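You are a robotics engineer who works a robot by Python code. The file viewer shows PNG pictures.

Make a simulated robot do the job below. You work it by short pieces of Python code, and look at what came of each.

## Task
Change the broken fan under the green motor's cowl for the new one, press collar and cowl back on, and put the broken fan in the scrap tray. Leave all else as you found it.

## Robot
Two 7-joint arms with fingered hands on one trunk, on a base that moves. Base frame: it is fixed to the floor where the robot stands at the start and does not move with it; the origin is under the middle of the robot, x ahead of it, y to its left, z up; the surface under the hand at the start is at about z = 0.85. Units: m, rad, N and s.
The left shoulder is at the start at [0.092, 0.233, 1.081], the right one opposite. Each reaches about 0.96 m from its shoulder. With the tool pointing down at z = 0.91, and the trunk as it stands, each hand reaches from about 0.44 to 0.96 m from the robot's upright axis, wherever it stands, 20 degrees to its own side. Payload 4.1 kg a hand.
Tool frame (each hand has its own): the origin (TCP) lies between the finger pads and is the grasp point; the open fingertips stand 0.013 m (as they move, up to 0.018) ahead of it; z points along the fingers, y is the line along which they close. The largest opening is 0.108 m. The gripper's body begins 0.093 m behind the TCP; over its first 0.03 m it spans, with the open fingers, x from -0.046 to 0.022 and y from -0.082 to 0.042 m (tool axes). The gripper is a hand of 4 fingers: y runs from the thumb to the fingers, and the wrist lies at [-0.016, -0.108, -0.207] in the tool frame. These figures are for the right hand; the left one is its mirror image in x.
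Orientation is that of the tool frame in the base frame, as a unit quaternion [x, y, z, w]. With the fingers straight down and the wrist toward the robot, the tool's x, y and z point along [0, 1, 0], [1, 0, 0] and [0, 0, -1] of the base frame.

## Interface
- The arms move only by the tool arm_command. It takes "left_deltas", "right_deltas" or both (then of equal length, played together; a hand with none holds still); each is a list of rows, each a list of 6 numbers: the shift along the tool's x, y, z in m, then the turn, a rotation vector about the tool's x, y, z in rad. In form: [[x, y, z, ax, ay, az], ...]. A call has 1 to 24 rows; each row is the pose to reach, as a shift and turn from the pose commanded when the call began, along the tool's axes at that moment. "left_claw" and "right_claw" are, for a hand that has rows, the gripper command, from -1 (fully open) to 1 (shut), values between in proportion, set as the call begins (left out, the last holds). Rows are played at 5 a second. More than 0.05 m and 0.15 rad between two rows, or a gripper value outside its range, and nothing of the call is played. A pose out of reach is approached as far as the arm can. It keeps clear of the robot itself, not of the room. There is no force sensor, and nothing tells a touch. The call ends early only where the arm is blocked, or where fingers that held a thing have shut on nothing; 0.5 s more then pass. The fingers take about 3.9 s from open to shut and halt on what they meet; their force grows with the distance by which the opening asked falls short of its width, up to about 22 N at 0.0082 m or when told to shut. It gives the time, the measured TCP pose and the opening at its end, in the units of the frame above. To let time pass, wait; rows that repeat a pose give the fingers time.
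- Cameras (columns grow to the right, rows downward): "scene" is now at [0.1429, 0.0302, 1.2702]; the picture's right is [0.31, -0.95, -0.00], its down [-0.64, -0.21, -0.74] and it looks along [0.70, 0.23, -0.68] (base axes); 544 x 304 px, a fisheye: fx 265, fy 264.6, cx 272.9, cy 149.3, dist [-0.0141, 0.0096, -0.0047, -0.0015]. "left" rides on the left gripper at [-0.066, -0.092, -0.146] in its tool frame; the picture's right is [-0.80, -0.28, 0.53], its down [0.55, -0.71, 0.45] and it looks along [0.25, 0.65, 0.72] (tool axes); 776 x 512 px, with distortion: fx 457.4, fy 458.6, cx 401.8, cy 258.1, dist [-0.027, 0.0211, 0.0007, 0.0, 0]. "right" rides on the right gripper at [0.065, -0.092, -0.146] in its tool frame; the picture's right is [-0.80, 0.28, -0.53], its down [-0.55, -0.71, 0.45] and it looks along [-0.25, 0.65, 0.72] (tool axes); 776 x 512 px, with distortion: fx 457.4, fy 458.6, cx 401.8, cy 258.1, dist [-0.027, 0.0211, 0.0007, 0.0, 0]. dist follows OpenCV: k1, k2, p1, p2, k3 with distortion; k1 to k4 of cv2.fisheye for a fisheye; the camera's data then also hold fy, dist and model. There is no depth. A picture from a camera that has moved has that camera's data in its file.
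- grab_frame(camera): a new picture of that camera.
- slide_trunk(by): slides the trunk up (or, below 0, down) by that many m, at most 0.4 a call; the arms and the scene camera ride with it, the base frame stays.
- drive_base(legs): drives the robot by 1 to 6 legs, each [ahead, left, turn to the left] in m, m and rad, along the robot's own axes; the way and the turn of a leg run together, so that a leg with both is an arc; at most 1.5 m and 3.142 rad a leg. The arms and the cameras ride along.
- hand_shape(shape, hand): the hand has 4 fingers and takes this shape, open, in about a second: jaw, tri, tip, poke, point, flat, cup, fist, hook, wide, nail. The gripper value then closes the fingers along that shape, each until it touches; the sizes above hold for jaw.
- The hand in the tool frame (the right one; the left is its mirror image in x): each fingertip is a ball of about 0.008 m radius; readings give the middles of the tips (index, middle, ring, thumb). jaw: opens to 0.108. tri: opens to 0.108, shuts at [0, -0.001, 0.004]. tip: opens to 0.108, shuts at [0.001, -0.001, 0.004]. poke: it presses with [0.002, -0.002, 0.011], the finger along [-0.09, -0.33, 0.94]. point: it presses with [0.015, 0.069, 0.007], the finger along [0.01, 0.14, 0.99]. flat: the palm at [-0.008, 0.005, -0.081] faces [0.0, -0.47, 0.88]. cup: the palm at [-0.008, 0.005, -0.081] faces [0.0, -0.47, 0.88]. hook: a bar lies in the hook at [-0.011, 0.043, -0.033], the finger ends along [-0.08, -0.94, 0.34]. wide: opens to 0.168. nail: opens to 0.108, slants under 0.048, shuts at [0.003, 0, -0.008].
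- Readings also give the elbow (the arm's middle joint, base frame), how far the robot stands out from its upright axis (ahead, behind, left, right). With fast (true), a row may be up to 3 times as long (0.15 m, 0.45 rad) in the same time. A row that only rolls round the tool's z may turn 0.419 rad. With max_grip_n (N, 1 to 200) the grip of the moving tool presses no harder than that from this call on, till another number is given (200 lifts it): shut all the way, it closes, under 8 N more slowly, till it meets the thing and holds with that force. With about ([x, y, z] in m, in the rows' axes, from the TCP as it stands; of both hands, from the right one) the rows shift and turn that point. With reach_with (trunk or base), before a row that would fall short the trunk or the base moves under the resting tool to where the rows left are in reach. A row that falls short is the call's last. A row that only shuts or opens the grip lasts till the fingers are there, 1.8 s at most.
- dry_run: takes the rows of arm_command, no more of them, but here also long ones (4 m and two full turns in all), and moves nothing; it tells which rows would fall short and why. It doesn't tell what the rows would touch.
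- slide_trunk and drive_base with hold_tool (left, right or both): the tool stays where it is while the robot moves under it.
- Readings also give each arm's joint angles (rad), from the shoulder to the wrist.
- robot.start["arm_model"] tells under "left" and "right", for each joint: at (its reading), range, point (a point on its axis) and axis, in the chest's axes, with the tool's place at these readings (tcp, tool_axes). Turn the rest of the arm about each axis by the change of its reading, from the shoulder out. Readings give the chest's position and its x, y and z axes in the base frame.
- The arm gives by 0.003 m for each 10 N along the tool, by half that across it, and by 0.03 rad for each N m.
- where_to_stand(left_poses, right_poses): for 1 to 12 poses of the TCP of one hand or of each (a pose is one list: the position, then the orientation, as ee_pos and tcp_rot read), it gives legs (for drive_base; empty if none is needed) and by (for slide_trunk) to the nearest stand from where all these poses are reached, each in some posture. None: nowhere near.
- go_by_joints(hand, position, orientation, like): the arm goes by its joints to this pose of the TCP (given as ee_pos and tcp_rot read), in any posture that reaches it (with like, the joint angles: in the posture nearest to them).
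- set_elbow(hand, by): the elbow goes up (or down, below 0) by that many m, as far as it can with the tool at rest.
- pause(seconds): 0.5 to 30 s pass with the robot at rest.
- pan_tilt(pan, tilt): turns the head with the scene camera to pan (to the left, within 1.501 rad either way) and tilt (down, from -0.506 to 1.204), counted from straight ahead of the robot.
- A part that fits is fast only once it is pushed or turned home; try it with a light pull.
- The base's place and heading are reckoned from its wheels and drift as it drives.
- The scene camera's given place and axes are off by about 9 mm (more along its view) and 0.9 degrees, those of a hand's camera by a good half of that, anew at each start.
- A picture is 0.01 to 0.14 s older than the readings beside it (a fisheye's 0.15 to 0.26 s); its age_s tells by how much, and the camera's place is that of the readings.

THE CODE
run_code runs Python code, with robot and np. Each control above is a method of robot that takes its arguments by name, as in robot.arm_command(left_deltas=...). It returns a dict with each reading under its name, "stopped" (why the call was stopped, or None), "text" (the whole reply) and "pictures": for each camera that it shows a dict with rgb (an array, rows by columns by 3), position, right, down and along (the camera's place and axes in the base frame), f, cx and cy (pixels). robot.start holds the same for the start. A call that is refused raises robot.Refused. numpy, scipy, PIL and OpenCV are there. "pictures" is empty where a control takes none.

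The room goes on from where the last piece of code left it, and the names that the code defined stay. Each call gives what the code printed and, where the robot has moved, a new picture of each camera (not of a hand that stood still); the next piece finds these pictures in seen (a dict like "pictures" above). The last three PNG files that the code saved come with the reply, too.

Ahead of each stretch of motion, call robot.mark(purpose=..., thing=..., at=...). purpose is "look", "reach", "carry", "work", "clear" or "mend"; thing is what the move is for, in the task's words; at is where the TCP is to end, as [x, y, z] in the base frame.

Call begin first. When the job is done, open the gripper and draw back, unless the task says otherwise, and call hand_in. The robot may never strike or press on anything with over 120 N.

Request:
begin()

```text
The code runs in /workdir/runs/start0.
time_s: 0.0
left_ee_pos: [0.516, 0.4083, 1.2715]
left_tcp_rot: [0.708, 0.707, -0.002, 0.001]
left_finger_gap: 0.1074
left_shape: jaw
left_fingertips: [[-0.0089, 0.0614, 0.0046], [0.0098, 0.0619, 0.0038], [0.028, 0.0617, -0.0004], [0.0072, -0.0603, 0.0024]]
left_joint angles: [1.485, 1.438, -0.347, 1.834, 1.623, -2.012, 0.756]
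left_elbow: [0.2644, 0.5598, 1.1953]
right_ee_pos: [0.5353, -0.1053, 1.2298]
right_tcp_rot: [0.707, 0.707, -0.001, -0.001]
right_finger_gap: 0.1078
right_shape: jaw
right_fingertips: [[0.0089, 0.0611, 0.004], [-0.0097, 0.0617, 0.0038], [-0.0286, 0.062, -0.0001], [-0.007, -0.061, 0.0017]]
right_joint angles: [1.883, 0.962, -0.798, 1.609, -1.689, 1.936, -2.124]
right_elbow: [0.3837, -0.4051, 1.2643]
trunk travel left (down, up): [-0.569, 0.371]
robot x, y, heading: [-0.0016, 0.0002, -0.002]
stands out: [0.617, 0.289, 0.639, 0.484]
chest position: [0.0035, 0.001, 1.0624]
chest axes: [[1.0, 0.0, -0.0037], [0.0, 1.0, -0.001], [0.0037, 0.001, 1.0]]
head pan, tilt: [0.316, 0.738]
at 0 s; pictures: scene, right, left
```

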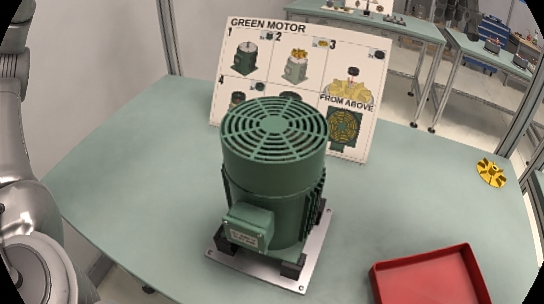

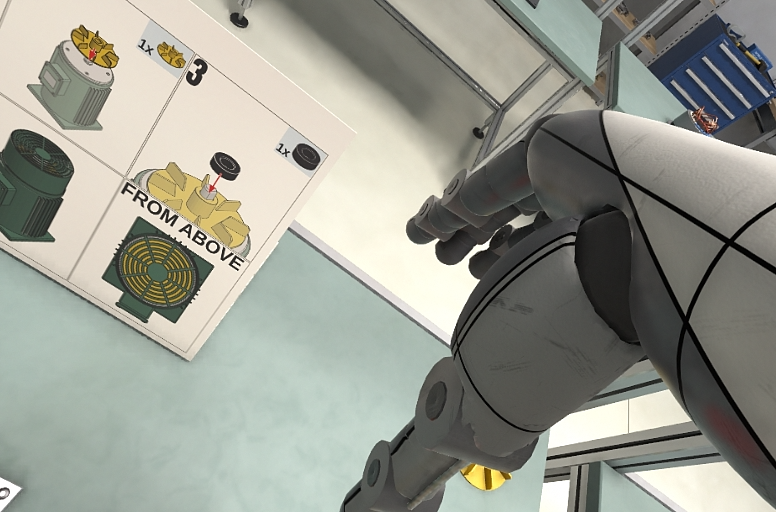

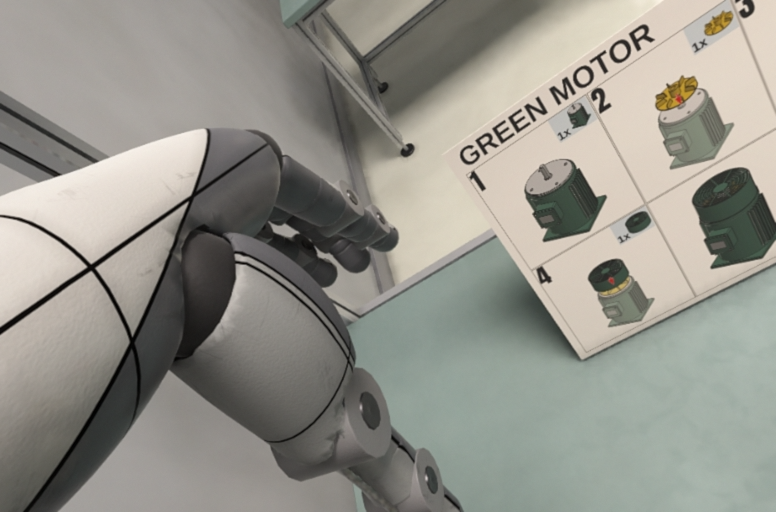

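```python
import cv2, os
from PIL import Image
s=robot.start
print(s.keys())
for k,p in s['pictures'].items():
    print(k,{a:(b if a!='rgb' else b.shape) for a,b in p.items()})
print(s['arm_model'])
def save(p,name,scale=1,box=None):
    im=p['rgb'] if isinstance(p,dict) else p
    if box: im=im[box[1]:box[3],box[0]:box[2]]
    im=cv2.resize(np.ascontiguousarray(im),None,fx=scale,fy=scale,interpolation=cv2.INTER_CUBIC)
    Image.fromarray(im).save(name)
save(s['pictures']['scene'],'a.png',3)
save(s['pictures']['left'],'b.png',3.5,(440,0,776,370))
save(s['pictures']['right'],'c.png',3.5,(0,0,360,370))
```

```text
dict_keys(['stopped', 'text', 'time_s', 'left_ee_pos', 'left_tcp_rot', 'left_finger_gap', 'left_shape', 'left_fingertips', 'left_joint angles', 'left_elbow', 'right_ee_pos', 'right_tcp_rot', 'right_finger_gap', 'right_shape', 'right_fingertips', 'right_joint angles', 'right_elbow', 'trunk travel left (down, up)', 'robot x, y, heading', 'stands out', 'chest position', 'chest axes', 'head pan, tilt', 'pictures', 'arm_model'])
scene {'position': array([0.1429, 0.0302, 1.2702]), 'right': array([ 3.113e-01, -9.503e-01, -2.000e-04]), 'down': array([-0.6421, -0.2102, -0.7372]), 'along': array([ 0.7006,  0.2296, -0.6756]), 'f': 265.0, 'cx': 272.9, 'cy': 149.3, 'fy': 264.6, 'dist': array([-0.0141,  0.0096, -0.0047, -0.0015]), 'model': 'fisheye', 'age_s': 0.191, 'rgb': (304, 544, 3)}
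right {'position': array([ 0.4454, -0.0402,  1.3759]), 'right': array([ 0.2839, -0.7971,  0.533 ]), 'down': array([-0.7059, -0.5499, -0.4463]), 'along': array([ 0.6489, -0.2496, -0.7188]), 'f': 457.4, 'cx': 401.8, 'cy': 258.1, 'fy': 458.6, 'dist': array([-0.027 ,  0.0211,  0.0007,  0.    ,  0.    ]), 'model': 'radial', 'age_s': 0.047, 'rgb': (512, 776, 3)}
left {'position': array([0.4253, 0.3428, 1.4192]), 'right': array([-0.2821, -0.7988, -0.5313]), 'down': array([-0.7067,  0.5476, -0.4481]), 'along': array([ 0.6488,  0.2491, -0.719 ]), 'f': 457.4, 'cx': 401.8, 'cy': 258.1, 'fy': 458.6, 'dist': array([-0.027 ,  0.0211,  0.0007,  0.    ,  0.    ]), 'model': 'radial', 'age_s': 0.047, 'rgb': (512, 776, 3)}
{'left': {'at': [1.48458, 1.43867, -0.34715, 1.83504, 1.62333, -2.01202, 0.7566], 'range': [[-1.15192, 2.96706], [-0.40143, 2.56563], [-2.56563, 2.56563], [0.03491, 2.51327], [-2.86234, 2.86234], [-2.00713, 2.00713], [-3.00197, 3.00197]], 'point': [[0.0661, 0.1646, 0.0007], [0.0877, 0.2323, 0.0199], [0.1355, 0.3331, 0.047], [0.2592, 0.5556, 0.1365], [0.3029, 0.5134, 0.2285], [0.3977, 0.4213, 0.4213], [0.431, 0.4214, 0.3776]], 'axis': [[0.0011, -0.955, -0.2965], [0.0826, -0.2954, 0.9518], [-0.4163, -0.878, -0.2364], [0.8233, -0.2538, -0.5077], [-0.2636, 0.6212, -0.738], [-0.5453, -0.7271, -0.4173], [-0.607, -0.0009, 0.7947]], 'slides': [False, False, False, False, False, False, False], 'tcp': [0.5072, 0.4053, 0.215], 'tool_axes': [[-0.0004, 1.0, 0.0009], [1.0, 0.0004, 0.0065], [0.0065, 0.0009, -1.0]]}, 'right': {'at': [1.88356, 0.96203, -0.79779, 1.60867, -1.68878, 1.93592, -2.12389], 'range': [[-1.15192, 2.96706], [-0.40143, 2.56563], [-2.56563, 2.56563], [0.03491, 2.51327], [-2.86234, 2.86234], [-2.00713, 2.00713], [-3.00197, 3.00197]], 'point': [[0.0661, -0.1667, 0.0004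], [0.0867, -0.232, 0.0276], [0.1727, -0.2912, 0.0753], [0.3798, -0.4051, 0.2056], [0.4219, -0.3365, 0.281], [0.4167, -0.124, 0.3781], [0.4501, -0.1239, 0.3344]], 'axis': [[-0.0011, -0.9556, 0.2945], [0.311, -0.2803, -0.9082], [0.7489, -0.516, 0.4157], [-0.6312, -0.3646, 0.6846], [0.1732, 0.7941, 0.5825], [-0.6765, 0.5258, -0.5156], [0.6067, 0.0011, -0.7949]], 'slides': [False, False, False, False, False, False, False], 'tcp': [0.5262, -0.1075, 0.1719], 'tool_axes': [[-0.0002, 1.0, 0.0011], [1.0, 0.0002, 0.0062], [0.0062, 0.0011, -1.0]]}}
at 0 s; pictures: a.png, b.png, c.png
```

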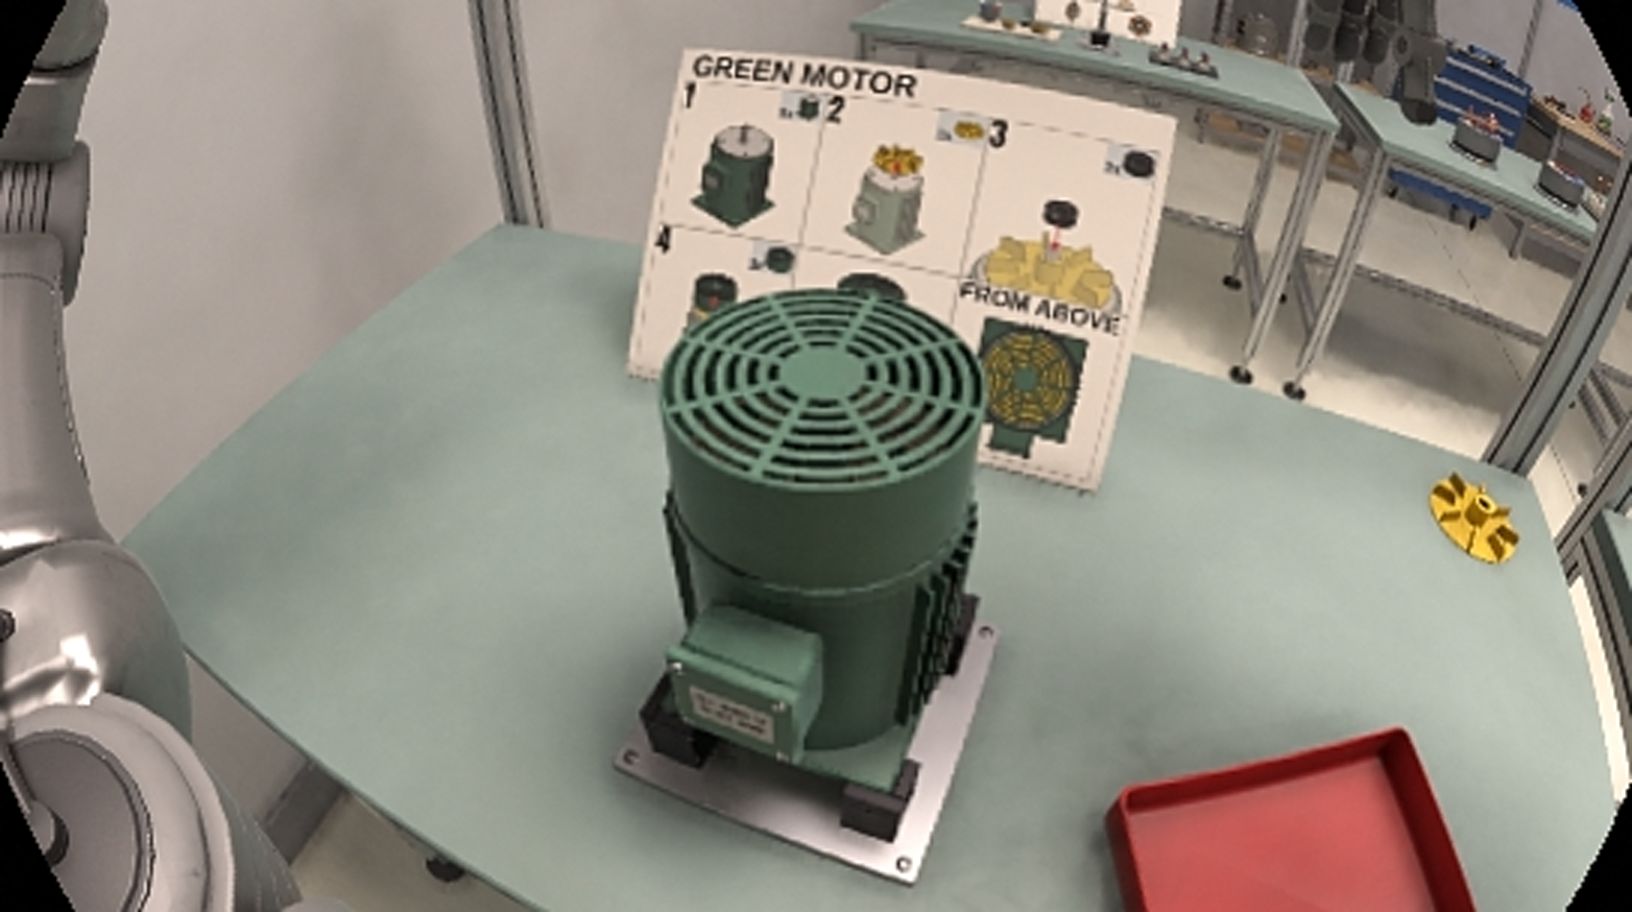

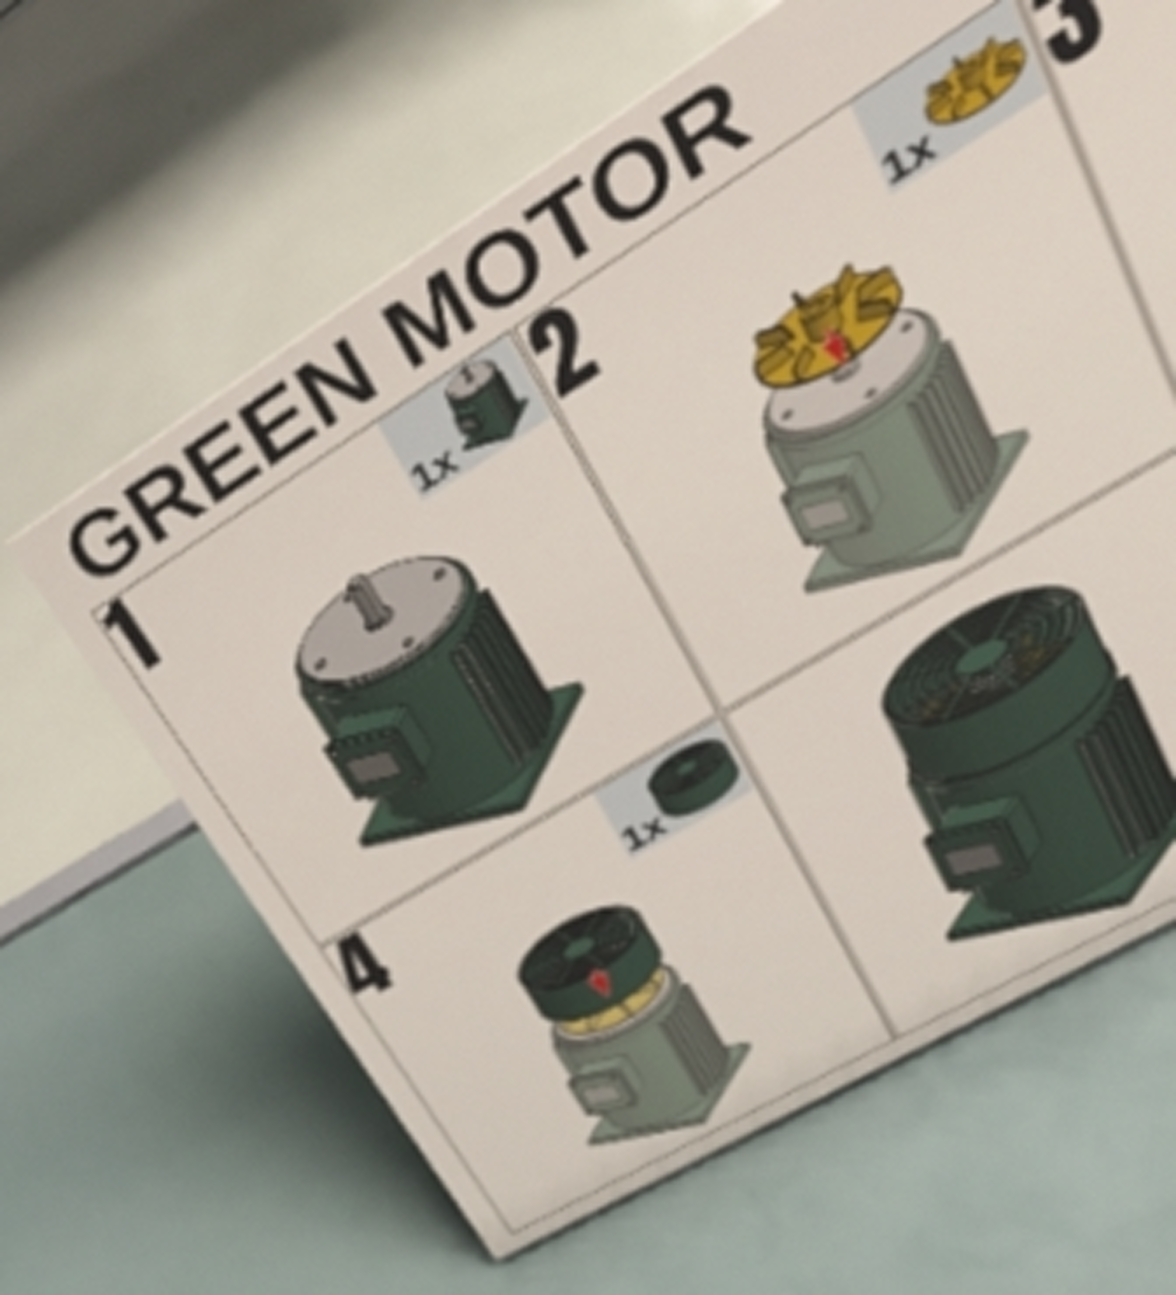

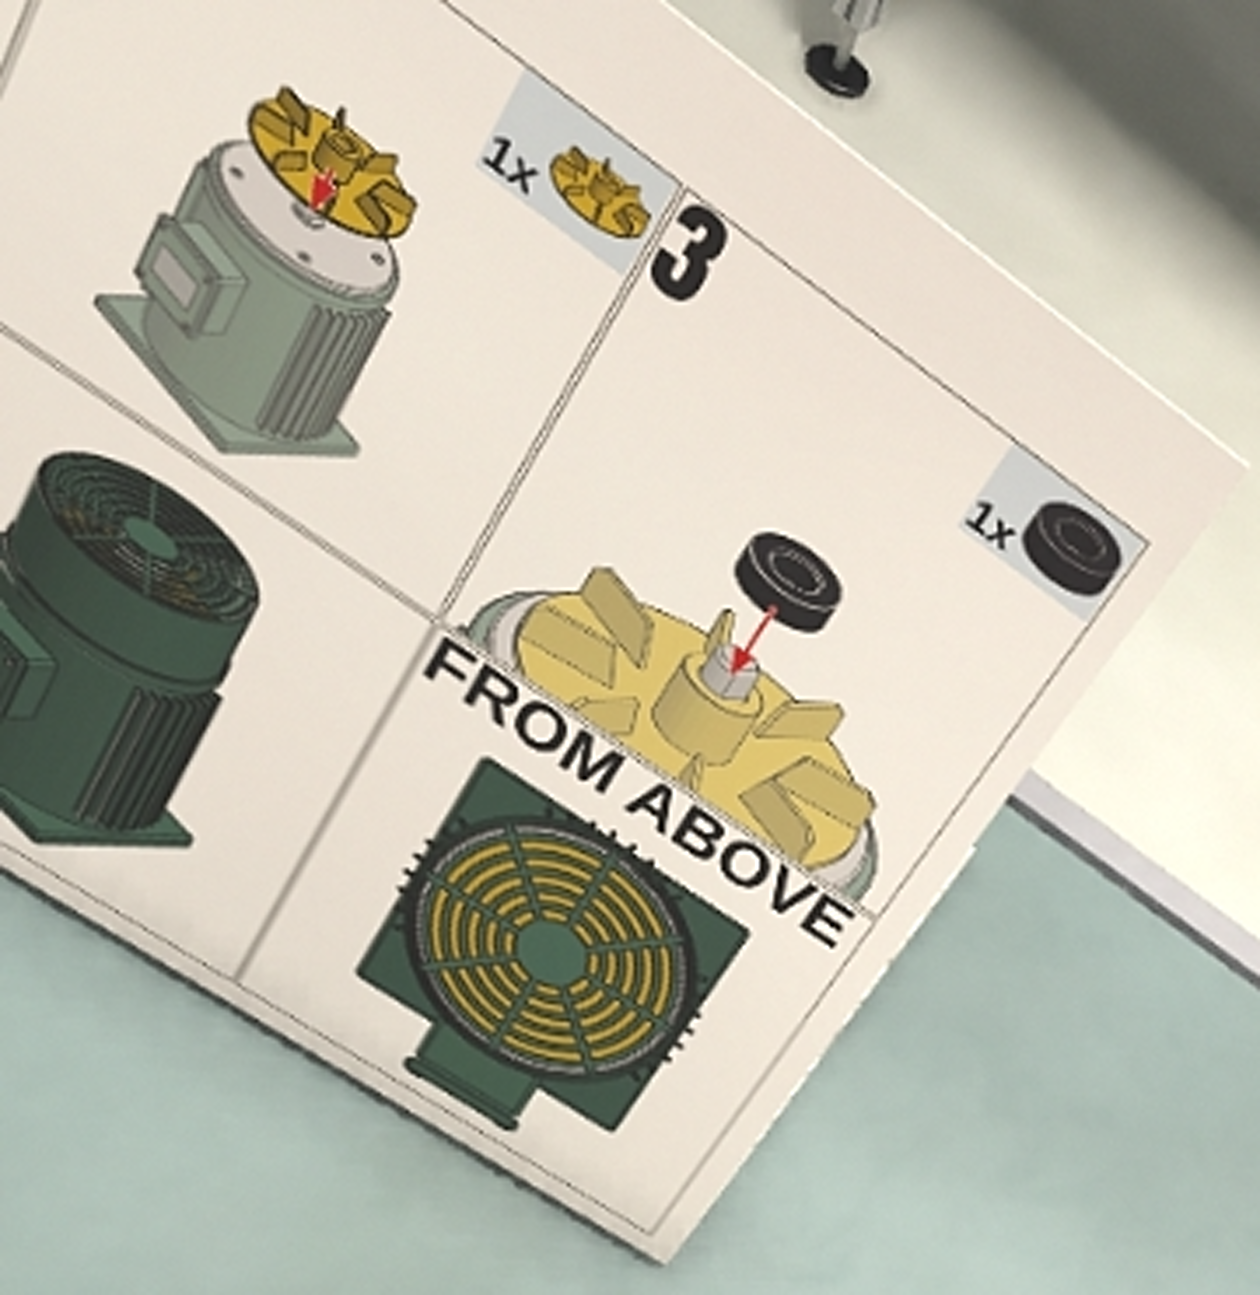

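```python
from scipy.spatial.transform import Rotation as Rot
from scipy.optimize import least_squares
np.set_printoptions(precision=4,suppress=True,linewidth=160)
def KK(p): return np.array([[p['f'],0,p['cx']],[0,p.get('fy',p['f']),p['cy']],[0,0,1.]])
def RC(p):
    M=np.array([p['right'],p['down'],p['along']],float).T
    u,_,v=np.linalg.svd(M); return u@v
def rays(p,uv):
    uv=np.array(uv,float).reshape(-1,1,2)
    if p['model']=='fisheye': n=cv2.fisheye.undistortPoints(uv,KK(p),np.array(p['dist'],float))
    else: n=cv2.undistortPoints(uv,KK(p),np.array(p['dist'],float))
    n=n.reshape(-1,2); d=np.c_[n,np.ones(len(n))]; d/=np.linalg.norm(d,axis=1)[:,None]
    return d@RC(p).T
def proj(p,X):
    X=np.array(X,float).reshape(-1,3); c=(X-p['position'])@RC(p)
    if p['model']=='fisheye': uv,_=cv2.fisheye.projectPoints(c.reshape(-1,1,3),np.zeros(3),np.zeros(3),KK(p),np.array(p['dist'],float))
    else: uv,_=cv2.projectPoints(c.reshape(-1,1,3),np.zeros(3),np.zeros(3),KK(p),np.array(p['dist'],float))
    return uv.reshape(-1,2)
def onz(p,uv,z):
    d=rays(p,uv); t=(z-p['position'][2])/d[:,2]
    return p['position']+d*t[:,None]
def tri(obs):
    A=np.zeros((3,3));b=np.zeros(3)
    for p,uv in obs:
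        d=rays(p,uv)[0];M=np.eye(3)-np.outer(d,d);A+=M;b+=M@p['position']
    X=np.linalg.solve(A,b)
    return X,[np.linalg.norm(np.cross(X-p['position'],rays(p,uv)[0])) for p,uv in obs]
def unz(uv,scale,box=(0,0)):
    return (np.array(uv,float)+0.5)/scale-0.5+np.array(box[:2])
S0=s['pictures']['scene'];R0=s['pictures']['right'];L0=s['pictures']['left']
print('plate',onz(S0,unz([[614,766],[914,882],[999,624]],3),0.855))
print('tray',onz(S0,unz([[1118,790],[1405,728],[1475,910]],3),0.88))
print('fan',onz(S0,unz([[1472,523]],3),0.855), onz(R0,[[486,470]],0.855))
print('table',onz(S0,unz([[500,225],[125,540],[1530,478],[540,910],[190,650]],3),0.85))
print('card bl',tri([(S0,unz([628,374],3)),(L0,[582,360])]))
print('card br',tri([(S0,unz([1096,491],3)),(R0,[189,361])]))
print('card tl',tri([(S0,unz([684,49],3)),(L0,[442,153])]))
print('card tr',tri([(S0,unz([1177,118],3)),(R0,[357,133])]))
print('2 fan',tri([(L0,[719,22]),(R0,[171,55]),(S0,unz([968,130],3))]))
save(S0,'a.png',7,(190,80,350,300))
```

```text
plate [[0.2823 0.1993 0.855 ]
 [0.2712 0.0206 0.855 ]
 [0.4511 0.0103 0.855 ]]
tray [[ 0.3395 -0.0738  0.88  ]
 [ 0.4133 -0.2727  0.88  ]
 [ 0.2892 -0.3214  0.88  ]]
fan [[ 0.6626 -0.4202  0.855 ]] [[ 0.6807 -0.4508  0.855 ]]
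table [[ 0.8568  0.6976  0.85  ]
 [ 0.2582  0.748   0.85  ]
 [ 0.767  -0.5477  0.85  ]
 [ 0.1864  0.2013  0.85  ]
 [ 0.213   0.5588  0.85  ]]
card bl (array([0.6378, 0.3762, 0.8366]), [np.float64(0.003151509382923655), np.float64(0.0031515093829236197)])
card br (array([ 0.6286, -0.0448,  0.8242]), [np.float64(0.004379879394771212), np.float64(0.004379879394771187)])
card tl (array([0.7976, 0.371 , 1.1011]), [np.float64(0.004411576283237366), np.float64(0.004411576283237503)])
card tr (array([ 0.7992, -0.0549,  1.0917]), [np.float64(0.005838826373059864), np.float64(0.005838826373059769)])
2 fan (array([0.7552, 0.1073, 1.0696]), [np.float64(0.0057437386081686075), np.float64(0.008018313417590493), np.float64(0.009411722387710174)])
at 0 s; pictures: a.png
```

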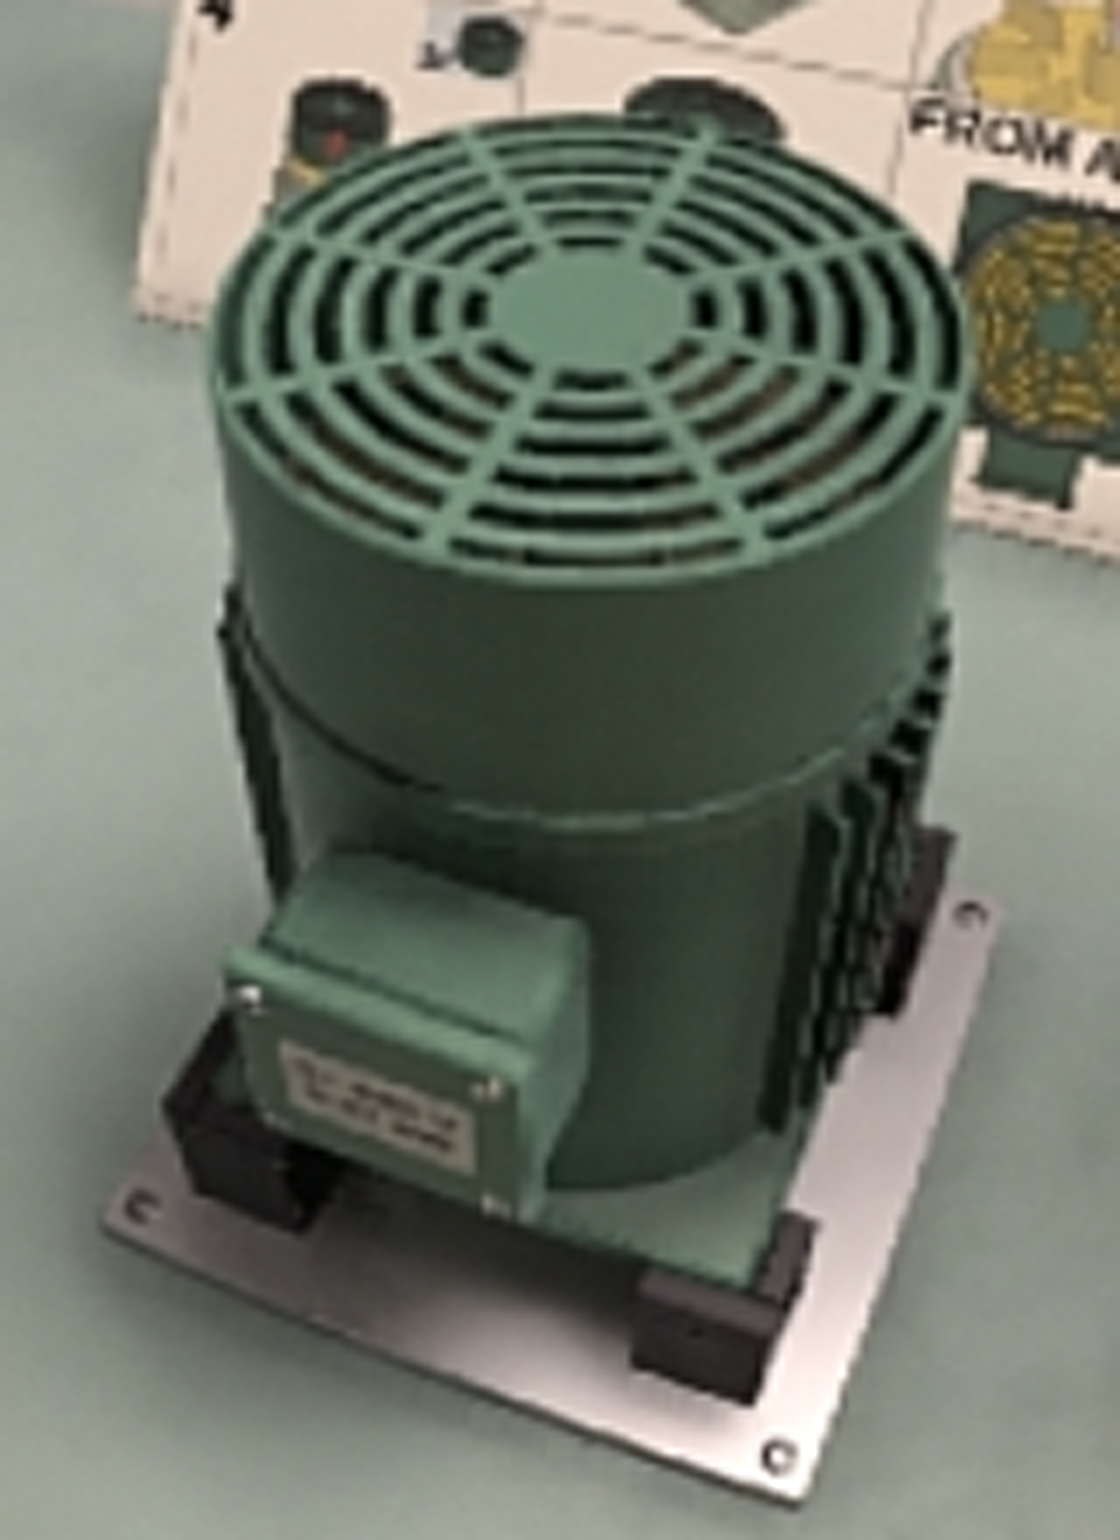

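```python
B=(190,80)
print('plate hole',tri([(S0,unz([968,913],7,B)),(R0,[3,493])]))
print('plate corner',tri([(S0,unz([1006,903],7,B)),(R0,[22,488])]))
top=unz([[212,345],[240,258],[330,175],[470,124],[590,113],[780,143],[900,218],[968,350],[940,450],[860,525],[760,570],[600,592],[430,562],[300,495],[228,415]],7,B)
cen=unz([[590,308]],7,B)
def fitc(P):
    r=least_squares(lambda q:np.hypot(P[:,0]-q[0],P[:,1]-q[1])-q[2],[P[:,0].mean(),P[:,1].mean(),0.05]);return r.x,np.abs(r.fun).max()
for z in [1.03,1.05,1.07,1.08,1.09,1.1]:
    print(z,fitc(onz(S0,top,z)),onz(S0,cen,z))
for z in [0.835,0.845,0.855]:
    H=onz(S0,unz([[140,1208],[778,1457],[968,913]],7,B),z);print(z,H,(H[0]+H[2])/2)
save(S0,'a.png',12,(460,145,520,200))
save(R0,'b.png',8,(440,440,540,512))
save(R0,'c.png',8,(0,450,80,512))
```

```text
plate hole (array([0.4591, 0.0206, 0.8339]), [np.float64(0.0028571645113846184), np.float64(0.002857164511384595)])
plate corner (array([0.4667, 0.0109, 0.8328]), [np.float64(0.003413957360885223), np.float64(0.0034139573608852384)])
1.03 (array([0.4461, 0.1275, 0.0826]), np.float64(0.0018646789752076037)) [[0.447  0.1283 1.03  ]]
1.05 (array([0.4208, 0.1194, 0.0757]), np.float64(0.0017094184472041668)) [[0.4217 0.1202 1.05  ]]
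1.07 (array([0.3956, 0.1113, 0.0688]), np.float64(0.0015541579190831295)) [[0.3964 0.112  1.07  ]]
1.08 (array([0.383 , 0.1072, 0.0654]), np.float64(0.0014765276550575829)) [[0.3837 0.1079 1.08  ]]
1.09 (array([0.3703, 0.1032, 0.0619]), np.float64(0.001398897391054331)) [[0.371  0.1038 1.09  ]]
1.1 (array([0.3577, 0.0991, 0.0585]), np.float64(0.0013212671269058202)) [[0.3584 0.0997 1.1   ]]
0.835 [[0.298  0.201  0.835 ]
 [0.2861 0.0288 0.835 ]
 [0.4575 0.0178 0.835 ]] [0.3778 0.1094 0.835 ]
0.845 [[0.2945 0.1971 0.845 ]
 [0.2829 0.0289 0.845 ]
 [0.4503 0.0181 0.845 ]] [0.3724 0.1076 0.845 ]
0.855 [[0.2909 0.1932 0.855 ]
 [0.2796 0.0289 0.855 ]
 [0.4431 0.0184 0.855 ]] [0.367  0.1058 0.855 ]
at 0 s; pictures: a.png, b.png, c.png
```

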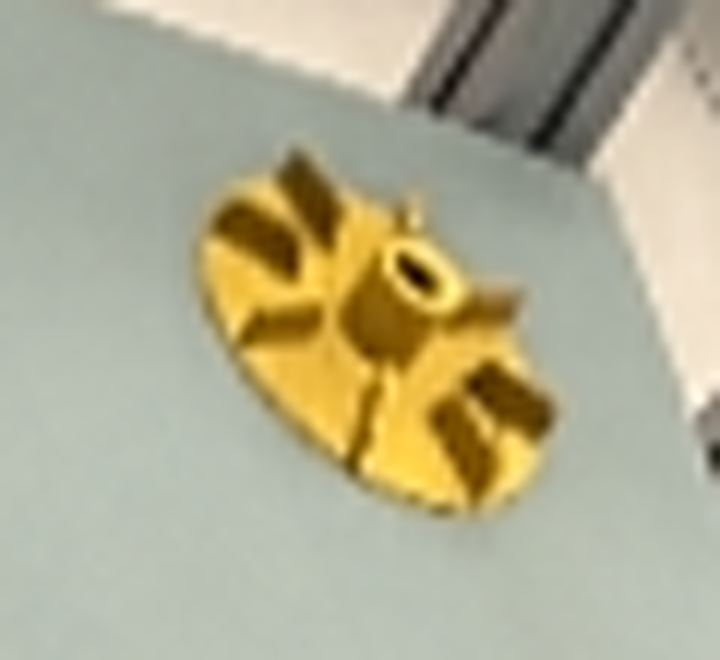

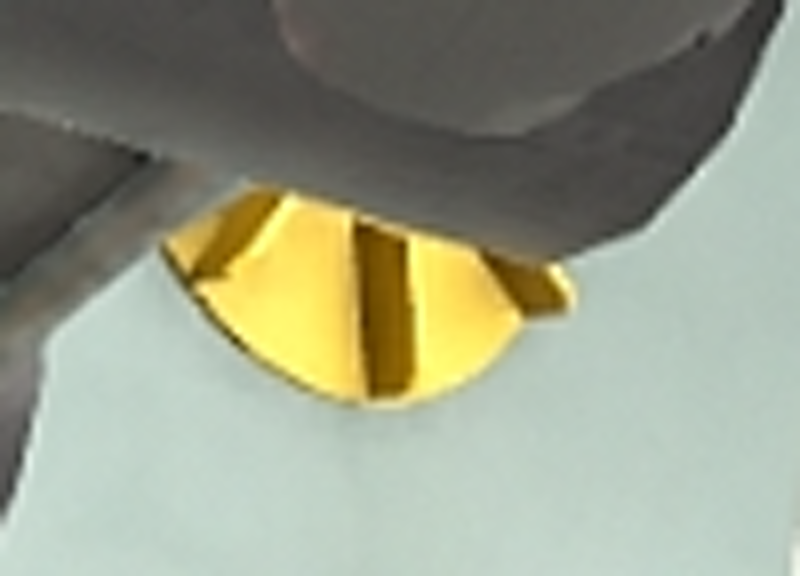

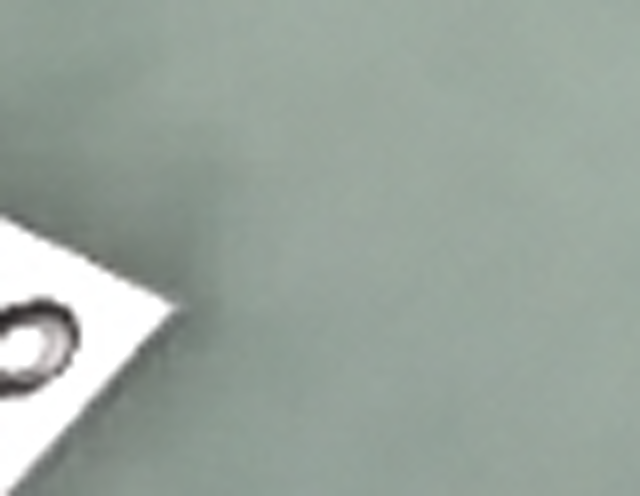

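```python
def Rd(yaw,tx=0,ty=0):
    R=Rot.from_euler('z',yaw,degrees=True)*Rot.from_matrix(np.array([[0,1,0],[1,0,0],[0,0,-1.]]).T)
    return R*Rot.from_rotvec(np.radians([tx,ty,0]))
def pose(p,R): return [float(x) for x in p]+[float(x) for x in R.as_quat()]
st=dict(s)
def cur(h): return np.array(st[h+'_ee_pos']),Rot.from_quat(st[h+'_tcp_rot'])
def row(p0,R0_,p,R): return [float(x) for x in np.r_[R0_.inv().apply(np.array(p)-p0),(R0_.inv()*R).as_rotvec()]]
M=np.array([0.378,0.107])
for h,yaws in (('left',[0,-30,-60,-90,-120]),('right',[0,30,60,90,120])):
    for y in yaws:
        ps=[pose([*M,z],Rd(y)) for z in (1.04,1.16)]
        r=robot.where_to_stand(**{h+'_poses':ps})
        p0,Rr=cur(h)
        d=robot.dry_run(**{h+'_deltas':[row(p0,Rr,[*M,z],Rd(y)) for z in (1.18,1.04)]})
        print(h,y,r['text'] if r else r,'|',d['text'])
```

```text
left 0 legs: []
by: 0.0 | left hand would fall short: row 2 (row 2: joint 4, 6 at its end (1 is at the shoulder); short by 0.117 m and 0.0 rad; another posture of the arm reaches the last pose; with reach_with the robot looks for a place from which the rows are in reach)
left fingertips at the last pose, as now bent (base frame): [[0.439, 0.097, 1.037], [0.44, 0.116, 1.037], [0.44, 0.134, 1.041], [0.317, 0.113, 1.038]]
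left -30 legs: []
by: 0.0 | left hand would fall short: row 2 (row 2: joint 4 at its end (1 is at the shoulder); short by 0.114 m and 0.0 rad; another posture of the arm reaches the last pose; with reach_with the robot looks for a place from which the rows are in reach)
left fingertips at the last pose, as now bent (base frame): [[0.427, 0.068, 1.036], [0.437, 0.084, 1.037], [0.446, 0.099, 1.041], [0.329, 0.143, 1.039]]
left -60 legs: []
by: 0.0 | left hand would fall short: row 2 (row 2: joint 4, 6 at its end (1 is at the shoulder); short by 0.071 m and 0.0 rad; another posture of the arm reaches the last pose; with reach_with the robot looks for a place from which the rows are in reach)
left fingertips at the last pose, as now bent (base frame): [[0.401, 0.049, 1.036], [0.418, 0.057, 1.036], [0.433, 0.066, 1.04], [0.354, 0.162, 1.039]]
left -90 legs: []
by: 0.0 | every row is in reach
left fingertips at the last pose, as now bent (base frame): [[0.369, 0.045, 1.036], [0.388, 0.044, 1.036], [0.406, 0.044, 1.04], [0.385, 0.167, 1.039]]
left -120 legs: []
by: 0.0 | every row is in reach
left fingertips at the last pose, as now bent (base frame): [[0.34, 0.058, 1.036], [0.356, 0.047, 1.036], [0.372, 0.038, 1.04], [0.415, 0.155, 1.039]]
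right 0 legs: []
by: 0.0 | every row is in reach
right fingertips at the last pose, as now bent (base frame): [[0.438, 0.115, 1.037], [0.439, 0.096, 1.037], [0.439, 0.078, 1.041], [0.316, 0.099, 1.038]]
right 30 legs: []
by: 0.0 | every row is in reach
right fingertips at the last pose, as now bent (base frame): [[0.425, 0.144, 1.037], [0.436, 0.128, 1.037], [0.445, 0.113, 1.041], [0.328, 0.069, 1.038]]
right 60 legs: []
by: 0.0 | every row is in reach
right fingertips at the last pose, as now bent (base frame): [[0.4, 0.163, 1.037], [0.417, 0.155, 1.037], [0.432, 0.146, 1.041], [0.353, 0.05, 1.038]]
right 90 legs: []
by: 0.0 | every row is in reach
right fingertips at the last pose, as now bent (base frame): [[0.368, 0.167, 1.037], [0.387, 0.168, 1.037], [0.405, 0.168, 1.041], [0.384, 0.045, 1.039]]
right 120 legs: []
by: 0.0 | right hand would fall short: row 1, 2 (row 1: joint 7 at its end (1 is at the shoulder); short by 0.088 m and 0.681 rad; another posture of the arm reaches the last pose; with reach_with the robot looks for a place from which the rows are in reach)
right fingertips at the last pose, as now bent (base frame): [[0.339, 0.154, 1.036], [0.355, 0.165, 1.037], [0.37, 0.174, 1.041], [0.414, 0.057, 1.039]]
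at 0 s; pictures: scene
```

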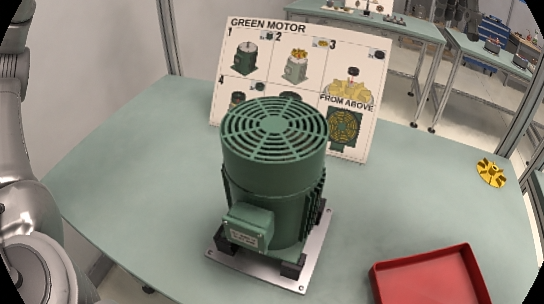

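```python
def dry(h,wps):
    p0,Rr=cur(h)
    d=robot.dry_run(**{h+'_deltas':[row(p0,Rr,p,R) for p,R in wps]})
    return d['text'].split('\n')[0]
for y in (-30,0,30,60,90):
    print('fan',y,dry('right',[([0.69,-0.45,1.0],Rd(y)),([0.69,-0.45,0.86],Rd(y))]))
    print('tray',y,dry('right',[([0.34,-0.2,1.1],Rd(y)),([0.34,-0.2,0.87],Rd(y))]))
    print('park',y,dry('right',[([0.52,-0.14,1.1],Rd(y)),([0.52,-0.14,0.85],Rd(y))]))
for y in (-60,-75,-90,-105):
    print('cowl park',y,dry('left',[([*M,1.18],Rd(y)),([*M,1.04],Rd(y)),([*M,1.18],Rd(y)),([0.45,0.38,1.15],Rd(y)),([0.45,0.38,0.87],Rd(y))]))
```

```text
fan -30 every row is in reach
tray -30 right hand would fall short: row 2 (row 2: joint 4, 6 at its end (1 is at the shoulder); short by 0.162 m and 0.0 rad; the last pose is in reach with the trunk moved by -0.1 m; with reach_with the robot looks for a place from which the rows are in reach)
park -30 every row is in reach
fan 0 every row is in reach
tray 0 right hand would fall short: row 2 (row 2: joint 4, 6 at its end (1 is at the shoulder); short by 0.173 m and 0.0 rad; the last pose is in reach with the trunk moved by -0.15 m; with reach_with the robot looks for a place from which the rows are in reach)
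park 0 every row is in reach
fan 30 right hand would fall short: row 1, 2 (row 1: joint 7 at its end (1 is at the shoulder); short by 0.149 m and 0.192 rad; another posture of the arm reaches the last pose; with reach_with the robot looks for a place from which the rows are in reach)
tray 30 right hand would fall short: row 2 (row 2: joint 4 at its end (1 is at the shoulder); short by 0.138 m and 0.0 rad; the last pose is in reach with the trunk moved by -0.1 m; with reach_with the robot looks for a place from which the rows are in reach)
park 30 every row is in reach
fan 60 right hand would fall short: row 1, 2 (row 1: joint 7 at its end (1 is at the shoulder); short by 0.23 m and 0.559 rad; another posture of the arm reaches the last pose; with reach_with the robot looks for a place from which the rows are in reach)
tray 60 right hand would fall short: row 2 (row 2: joint 4, 7 at its end (1 is at the shoulder); short by 0.041 m and 0.017 rad; another posture of the arm reaches the last pose; with reach_with the robot looks for a place from which the rows are in reach)
park 60 right hand would fall short: row 1, 2 (row 1: joint 7 at its end (1 is at the shoulder); short by 0.013 m and 0.105 rad; another posture of the arm reaches the last pose; with reach_with the robot looks for a place from which the rows are in reach)
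fan 90 right hand would fall short: row 1, 2 (row 1: joint 7 at its end (1 is at the shoulder); short by 0.274 m and 0.977 rad; another posture of the arm reaches the last pose; with reach_with the robot looks for a place from which the rows are in reach)
tray 90 right hand would fall short: row 1, 2 (row 1: joint 6, 7 at its end (1 is at the shoulder); short by 0.026 m and 0.175 rad; another posture of the arm reaches the last pose; with reach_with the robot looks for a place from which the rows are in reach)
park 90 right hand would fall short: row 1, 2 (row 1: joint 7 at its end (1 is at the shoulder); short by 0.053 m and 0.628 rad; another posture of the arm reaches the last pose; with reach_with the robot looks for a place from which the rows are in reach)
cowl park -60 left hand would fall short: row 2, 3 (row 2: joint 4, 6 at its end (1 is at the shoulder); short by 0.071 m and 0.0 rad; another posture of the arm reaches the last pose; with reach_with the robot looks for a place from which the rows are in reach)
cowl park -75 every row is in reach
cowl park -90 every row is in reach
cowl park -105 every row is in reach
at 0 s; pictures: scene
```

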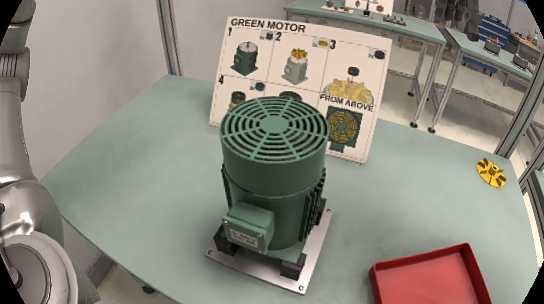

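```python
AM=s['arm_model']
def rodr(a,t):
    K=np.array([[0,-a[2],a[1]],[a[2],0,-a[0]],[-a[1],a[0],0]]);return np.eye(3)+np.sin(t)*K+(1-np.cos(t))*K@K
AMn={h:{k:np.array(v,float) for k,v in AM[h].items()} for h in AM}
def fk(h,q,ch=None):
    m=AMn[h];R=np.eye(3);t=np.zeros(3);pts=[];axs=[]
    for i in range(7):
        a=m['axis'][i]/np.linalg.norm(m['axis'][i]);p=m['point'][i]
        pts.append(R@p+t);axs.append(R@a)
        Ri=rodr(a,q[i]-m['at'][i]);t=R@(p-Ri@p)+t;R=R@Ri
    P=R@m['tcp']+t;T=R@m['tool_axes'].T;pts=np.array(pts);axs=np.array(axs)
    if ch is None: ch=np.array(st['chest position'])
    C=np.array(st['chest axes']).T
    return C@P+ch,C@T,pts@C.T+ch,axs@C.T
def ikstep(h,q,p,R,ch,it=30):
    m=AMn[h];lo,hi=m['range'].T;q=np.array(q,float);Rm=R.as_matrix()
    for k in range(it):
        P,T,pts,axs=fk(h,q,ch)
        e=np.r_[p-P,0.3*Rot.from_matrix(Rm@T.T).as_rotvec()]
        J=np.r_[np.cross(axs,P-pts).T,0.3*axs.T]
        Jp=J.T@np.linalg.inv(J@J.T+1e-5*np.eye(6))
        g=np.exp(-(q-lo)/0.25)-np.exp(-(hi-q)/0.25)
        dq=Jp@e+((np.eye(7)-Jp@J)@g*0.05 if k<it-5 else 0)
        q=np.clip(q+np.clip(dq,-.2,.2),lo,hi)
    return q,np.linalg.norm(e)
from scipy.spatial.transform import Slerp
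def simpath(h,wps,off,verbose=True):
    q=np.array(st[h+'_joint angles']);ch=np.array(st['chest position'])+off
    p0,Ra=cur(h);p0=p0+off;lo,hi=AMn[h]['range'].T
    for name,p,R in wps:
        p=np.array(p,float);sl=Slerp([0,1],Rot.concatenate([Ra,R]));emax=0
        for u in np.linspace(0,1,7)[1:]:
            q,e=ikstep(h,q,p0+(p-p0)*u,sl(u),ch,12);emax=max(emax,e)
        mg=np.minimum(q-lo,hi-q)
        if name: print('  ',h,name,np.round(q,2),'err %.3f margin %.2f j%d'%(emax,mg.min(),mg.argmin()+1),'elbow',np.round(fk(h,q,ch)[2][3],2))
        p0,Ra=p,R
for off in ([-0.1,0,0],[-0.15,0,0],[-0.15,0,0.08]):
    print(off)
    simpath('right',[('',[*M,1.16],Rd(45)),('motor',[*M,1.04],Rd(45)),('',[0.36,-0.2,1.1],Rd(20)),('tray',[0.36,-0.2,0.87],Rd(20)),('',[0.69,-0.45,1.0],Rd(-15)),('fan',[0.69,-0.45,0.86],Rd(-15))],np.array(off))
    simpath('left',[('',[*M,1.18],Rd(-60)),('motor',[*M,1.04],Rd(-60)),('',[0.45,0.38,1.15],Rd(-40)),('park',[0.45,0.38,0.87],Rd(-40))],np.array(off))
```

```text
[-0.1, 0, 0]
   right motor [ 1.78  0.66 -1.09  1.81 -1.68  1.29 -2.31] err 0.000 margin 0.69 j7 elbow [ 0.35 -0.31  1.21]
   right tray [ 1.29  1.43 -1.17  2.37 -1.99  1.09 -2.11] err 0.000 margin 0.14 j4 elbow [ 0.17 -0.57  1.14]
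   right fan [ 1.31  1.15 -1.28  1.01 -1.75  0.93 -2.66] err 0.000 margin 0.35 j7 elbow [ 0.26 -0.51  1.1 ]
   left motor [ 1.31  1.17 -0.66  2.39  1.69 -1.3   0.53] err 0.000 margin 0.12 j4 elbow [0.25 0.52 1.12]
   left park [ 0.68  1.64 -0.7   2.17  1.61 -0.81  0.05] err 0.000 margin 0.35 j4 elbow [0.07 0.61 1.11]
[-0.15, 0, 0]
   right motor [ 1.74  0.65 -1.09  1.67 -1.68  1.27 -2.46] err 0.000 margin 0.54 j7 elbow [ 0.3  -0.31  1.19]
   right tray [ 1.29  1.38 -1.18  2.21 -1.96  1.05 -2.22] err 0.000 margin 0.30 j4 elbow [ 0.14 -0.56  1.13]
   right fan [ 1.34  0.98 -1.26  0.69 -1.69  0.92 -2.85] err 0.000 margin 0.16 j7 elbow [ 0.25 -0.46  1.08]
   left motor [ 1.32  1.12 -0.71  2.24  1.67 -1.31  0.41] err 0.000 margin 0.27 j4 elbow [0.21 0.5  1.11]
   left park [ 0.8   1.51 -0.77  2.01  1.61 -0.9  -0.  ] err 0.000 margin 0.50 j4 elbow [0.06 0.6  1.09]
[-0.15, 0, 0.08]
   right motor [ 1.63  0.62 -1.15  1.75 -1.82  1.2  -2.39] err 0.000 margin 0.61 j7 elbow [ 0.31 -0.31  1.23]
   right tray [ 1.17  1.31 -1.25  2.2  -2.18  0.99 -2.14] err 0.000 margin 0.31 j4 elbow [ 0.15 -0.55  1.17]
   right fan [ 1.25  0.92 -1.28  0.63 -1.68  0.8  -2.85] err 0.000 margin 0.15 j7 elbow [ 0.25 -0.45  1.12]
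   left motor [ 1.13  1.08 -0.74  2.32  1.47 -1.26  0.42] err 0.000 margin 0.20 j4 elbow [0.21 0.51 1.13]
   left park [ 0.62  1.4  -0.72  1.98  1.44 -0.84 -0.01] err 0.000 margin 0.53 j4 elbow [0.06 0.6  1.11]
at 0 s; pictures: none, as the robot has not moved
```

```python
for off in ([-0.12,-0.08,0],[-0.15,-0.12,0]):
    print(off)
    simpath('right',[('',[*M,1.16],Rd(45)),('motor',[*M,1.04],Rd(45)),('',[0.36,-0.2,1.1],Rd(20)),('tray',[0.36,-0.2,0.87],Rd(20)),('',[0.69,-0.45,1.0],Rd(-15)),('fan',[0.69,-0.45,0.86],Rd(-15))],np.array(off))
    simpath('left',[('',[*M,1.18],Rd(-70)),('motor',[*M,1.04],Rd(-70)),('',[0.45,0.38,1.15],Rd(-60)),('park',[0.45,0.38,0.87],Rd(-60))],np.array(off))
```

```text
[-0.12, -0.08, 0]
   right motor [ 1.85  0.47 -1.13  1.58 -1.71  1.27 -2.34] err 0.000 margin 0.66 j7 elbow [ 0.33 -0.31  1.21]
   right tray [ 1.47  1.16 -1.29  2.3  -2.05  1.2  -1.9 ] err 0.000 margin 0.21 j4 elbow [ 0.24 -0.58  1.14]
   right fan [ 1.42  1.04 -1.39  1.02 -1.8   0.95 -2.49] err 0.000 margin 0.52 j7 elbow [ 0.27 -0.55  1.11]
   left motor [ 1.15  1.3  -0.51  2.25  1.93 -1.32  0.06] err 0.000 margin 0.27 j4 elbow [0.18 0.47 1.11]
   left park [ 0.66  1.54 -0.57  1.77  2.04 -1.12 -0.73] err 0.000 margin 0.75 j4 elbow [0.07 0.53 1.08]
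[-0.15, -0.12, 0]
   right motor [ 1.86  0.36 -1.14  1.38 -1.71  1.24 -2.44] err 0.000 margin 0.56 j7 elbow [ 0.3  -0.31  1.2 ]
   right tray [ 1.53  1.03 -1.34  2.17 -2.05  1.2  -1.89] err 0.000 margin 0.34 j4 elbow [ 0.25 -0.58  1.15]
   right fan [ 1.46  0.91 -1.41  0.88 -1.78  0.96 -2.5 ] err 0.000 margin 0.51 j7 elbow [ 0.27 -0.55  1.11]
   left motor [ 1.12  1.33 -0.51  2.12  1.97 -1.35 -0.1 ] err 0.000 margin 0.39 j4 elbow [0.14 0.44 1.11]
   left park [ 0.77  1.48 -0.64  1.55  2.06 -1.22 -0.86] err 0.000 margin 0.79 j6 elbow [0.07 0.48 1.08]
at 0 s; pictures: none, as the robot has not moved
```

```python
robot.mark(purpose='reach',thing="green motor's cowl",at=[0.386,0.348,1.272])
r=robot.drive_base(legs=[[-0.13,-0.06,0]])
st.update(r);print(r['text'])
```

```text
time_s: 2.0
left_ee_pos: [0.3844, 0.35, 1.2707]
left_tcp_rot: [0.706, 0.708, -0.002, 0.0]
left_finger_gap: 0.1074
left_shape: jaw
left_fingertips: [[-0.0089, 0.0614, 0.0046], [0.0098, 0.0619, 0.0038], [0.028, 0.0617, -0.0004], [0.0072, -0.0603, 0.0024]]
left_joint angles: [1.484, 1.438, -0.347, 1.834, 1.623, -2.012, 0.757]
left_elbow: [0.1326, 0.4983, 1.1956]
right_ee_pos: [0.4046, -0.1632, 1.2288]
right_tcp_rot: [0.706, 0.708, -0.001, -0.001]
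right_finger_gap: 0.1078
right_shape: jaw
right_fingertips: [[0.0089, 0.0611, 0.004], [-0.0097, 0.0617, 0.0038], [-0.0286, 0.062, -0.0001], [-0.007, -0.061, 0.0017]]
right_joint angles: [1.883, 0.962, -0.799, 1.606, -1.689, 1.936, -2.126]
right_elbow: [0.2526, -0.4608, 1.2676]
trunk travel left (down, up): [-0.569, 0.371]
robot x, y, heading: [-0.1281, -0.0566, 0.002]
stands out: [0.619, 0.289, 0.639, 0.484]
chest position: [-0.1273, -0.0586, 1.0626]
chest axes: [[1.0, 0.0026, -0.0043], [-0.0026, 1.0, -0.0011], [0.0043, 0.0011, 1.0]]
head pan, tilt: [0.316, 0.738]
at 2 s; pictures: scene, right, left
```

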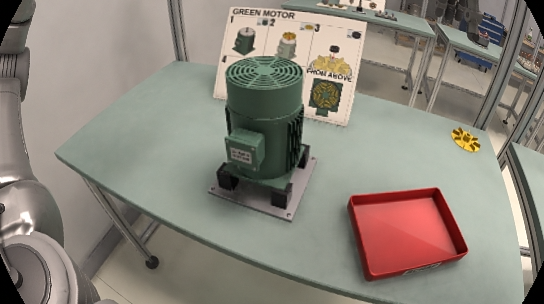

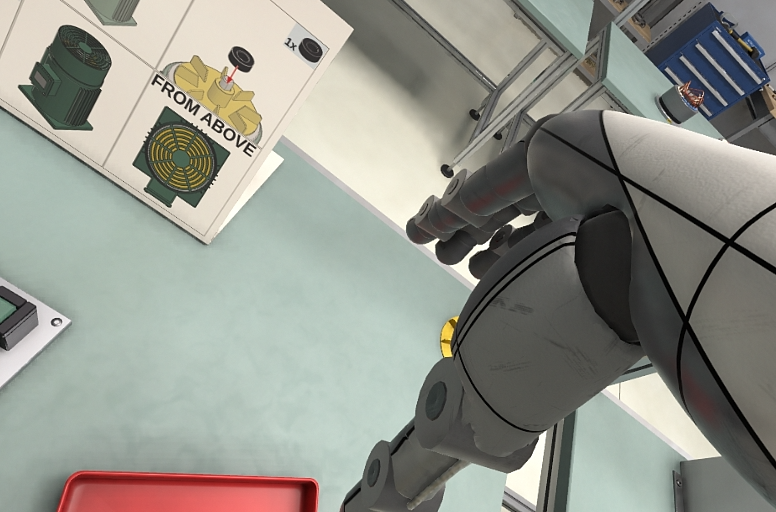

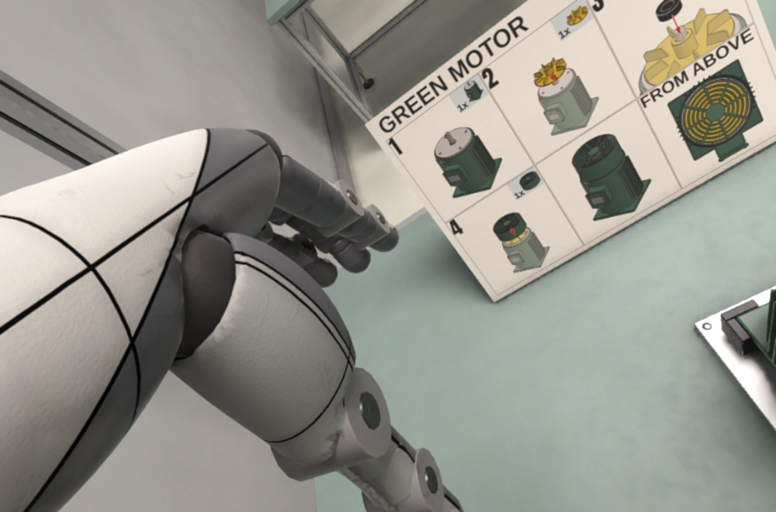

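```python
S1,R1,L1=seen['scene'],seen['right'],seen['left']
for p in (S1,R1,L1): print({a:b for a,b in p.items() if a in('position','right','down','along')})
def avg(cam,n=6):
    ps=[robot.grab_frame(camera=cam) for i in range(n)]
    p=dict(ps[-1]['pictures'][cam]);p['rgb']=np.mean([q['pictures'][cam]['rgb'].astype(float) for q in ps],0).round().astype(np.uint8)
    return p
g=robot.grab_frame(camera='scene');print(g.keys(),g['text'])
print(np.abs(g['pictures']['scene']['rgb'].astype(int)-S1['rgb']).mean())
save(S1,'a.png',6,(195,0,375,230))
save(L1,'b.png',4,(350,0,776,350))
save(R1,'c.png',4,(0,0,370,350))
```

```text
{'position': array([ 0.0117, -0.0286,  1.2701]), 'right': array([ 0.3137, -0.9495, -0.0002]), 'down': array([-0.642 , -0.2119, -0.7368]), 'along': array([ 0.6996,  0.2313, -0.6761])}
{'position': array([ 0.3139, -0.0979,  1.3744]), 'right': array([ 0.2858, -0.7974,  0.5315]), 'down': array([-0.7074, -0.5497, -0.4443]), 'along': array([ 0.6464, -0.249 , -0.7211])}
{'position': array([0.2938, 0.2852, 1.4176]), 'right': array([-0.2819, -0.7997, -0.5301]), 'down': array([-0.7085,  0.5461, -0.4469]), 'along': array([ 0.647 ,  0.2496, -0.7205])}
dict_keys(['stopped', 'text', 'taken', 'pictures']) taken
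0.8124274380804953
at 2 s; pictures: a.png, b.png, c.png
```

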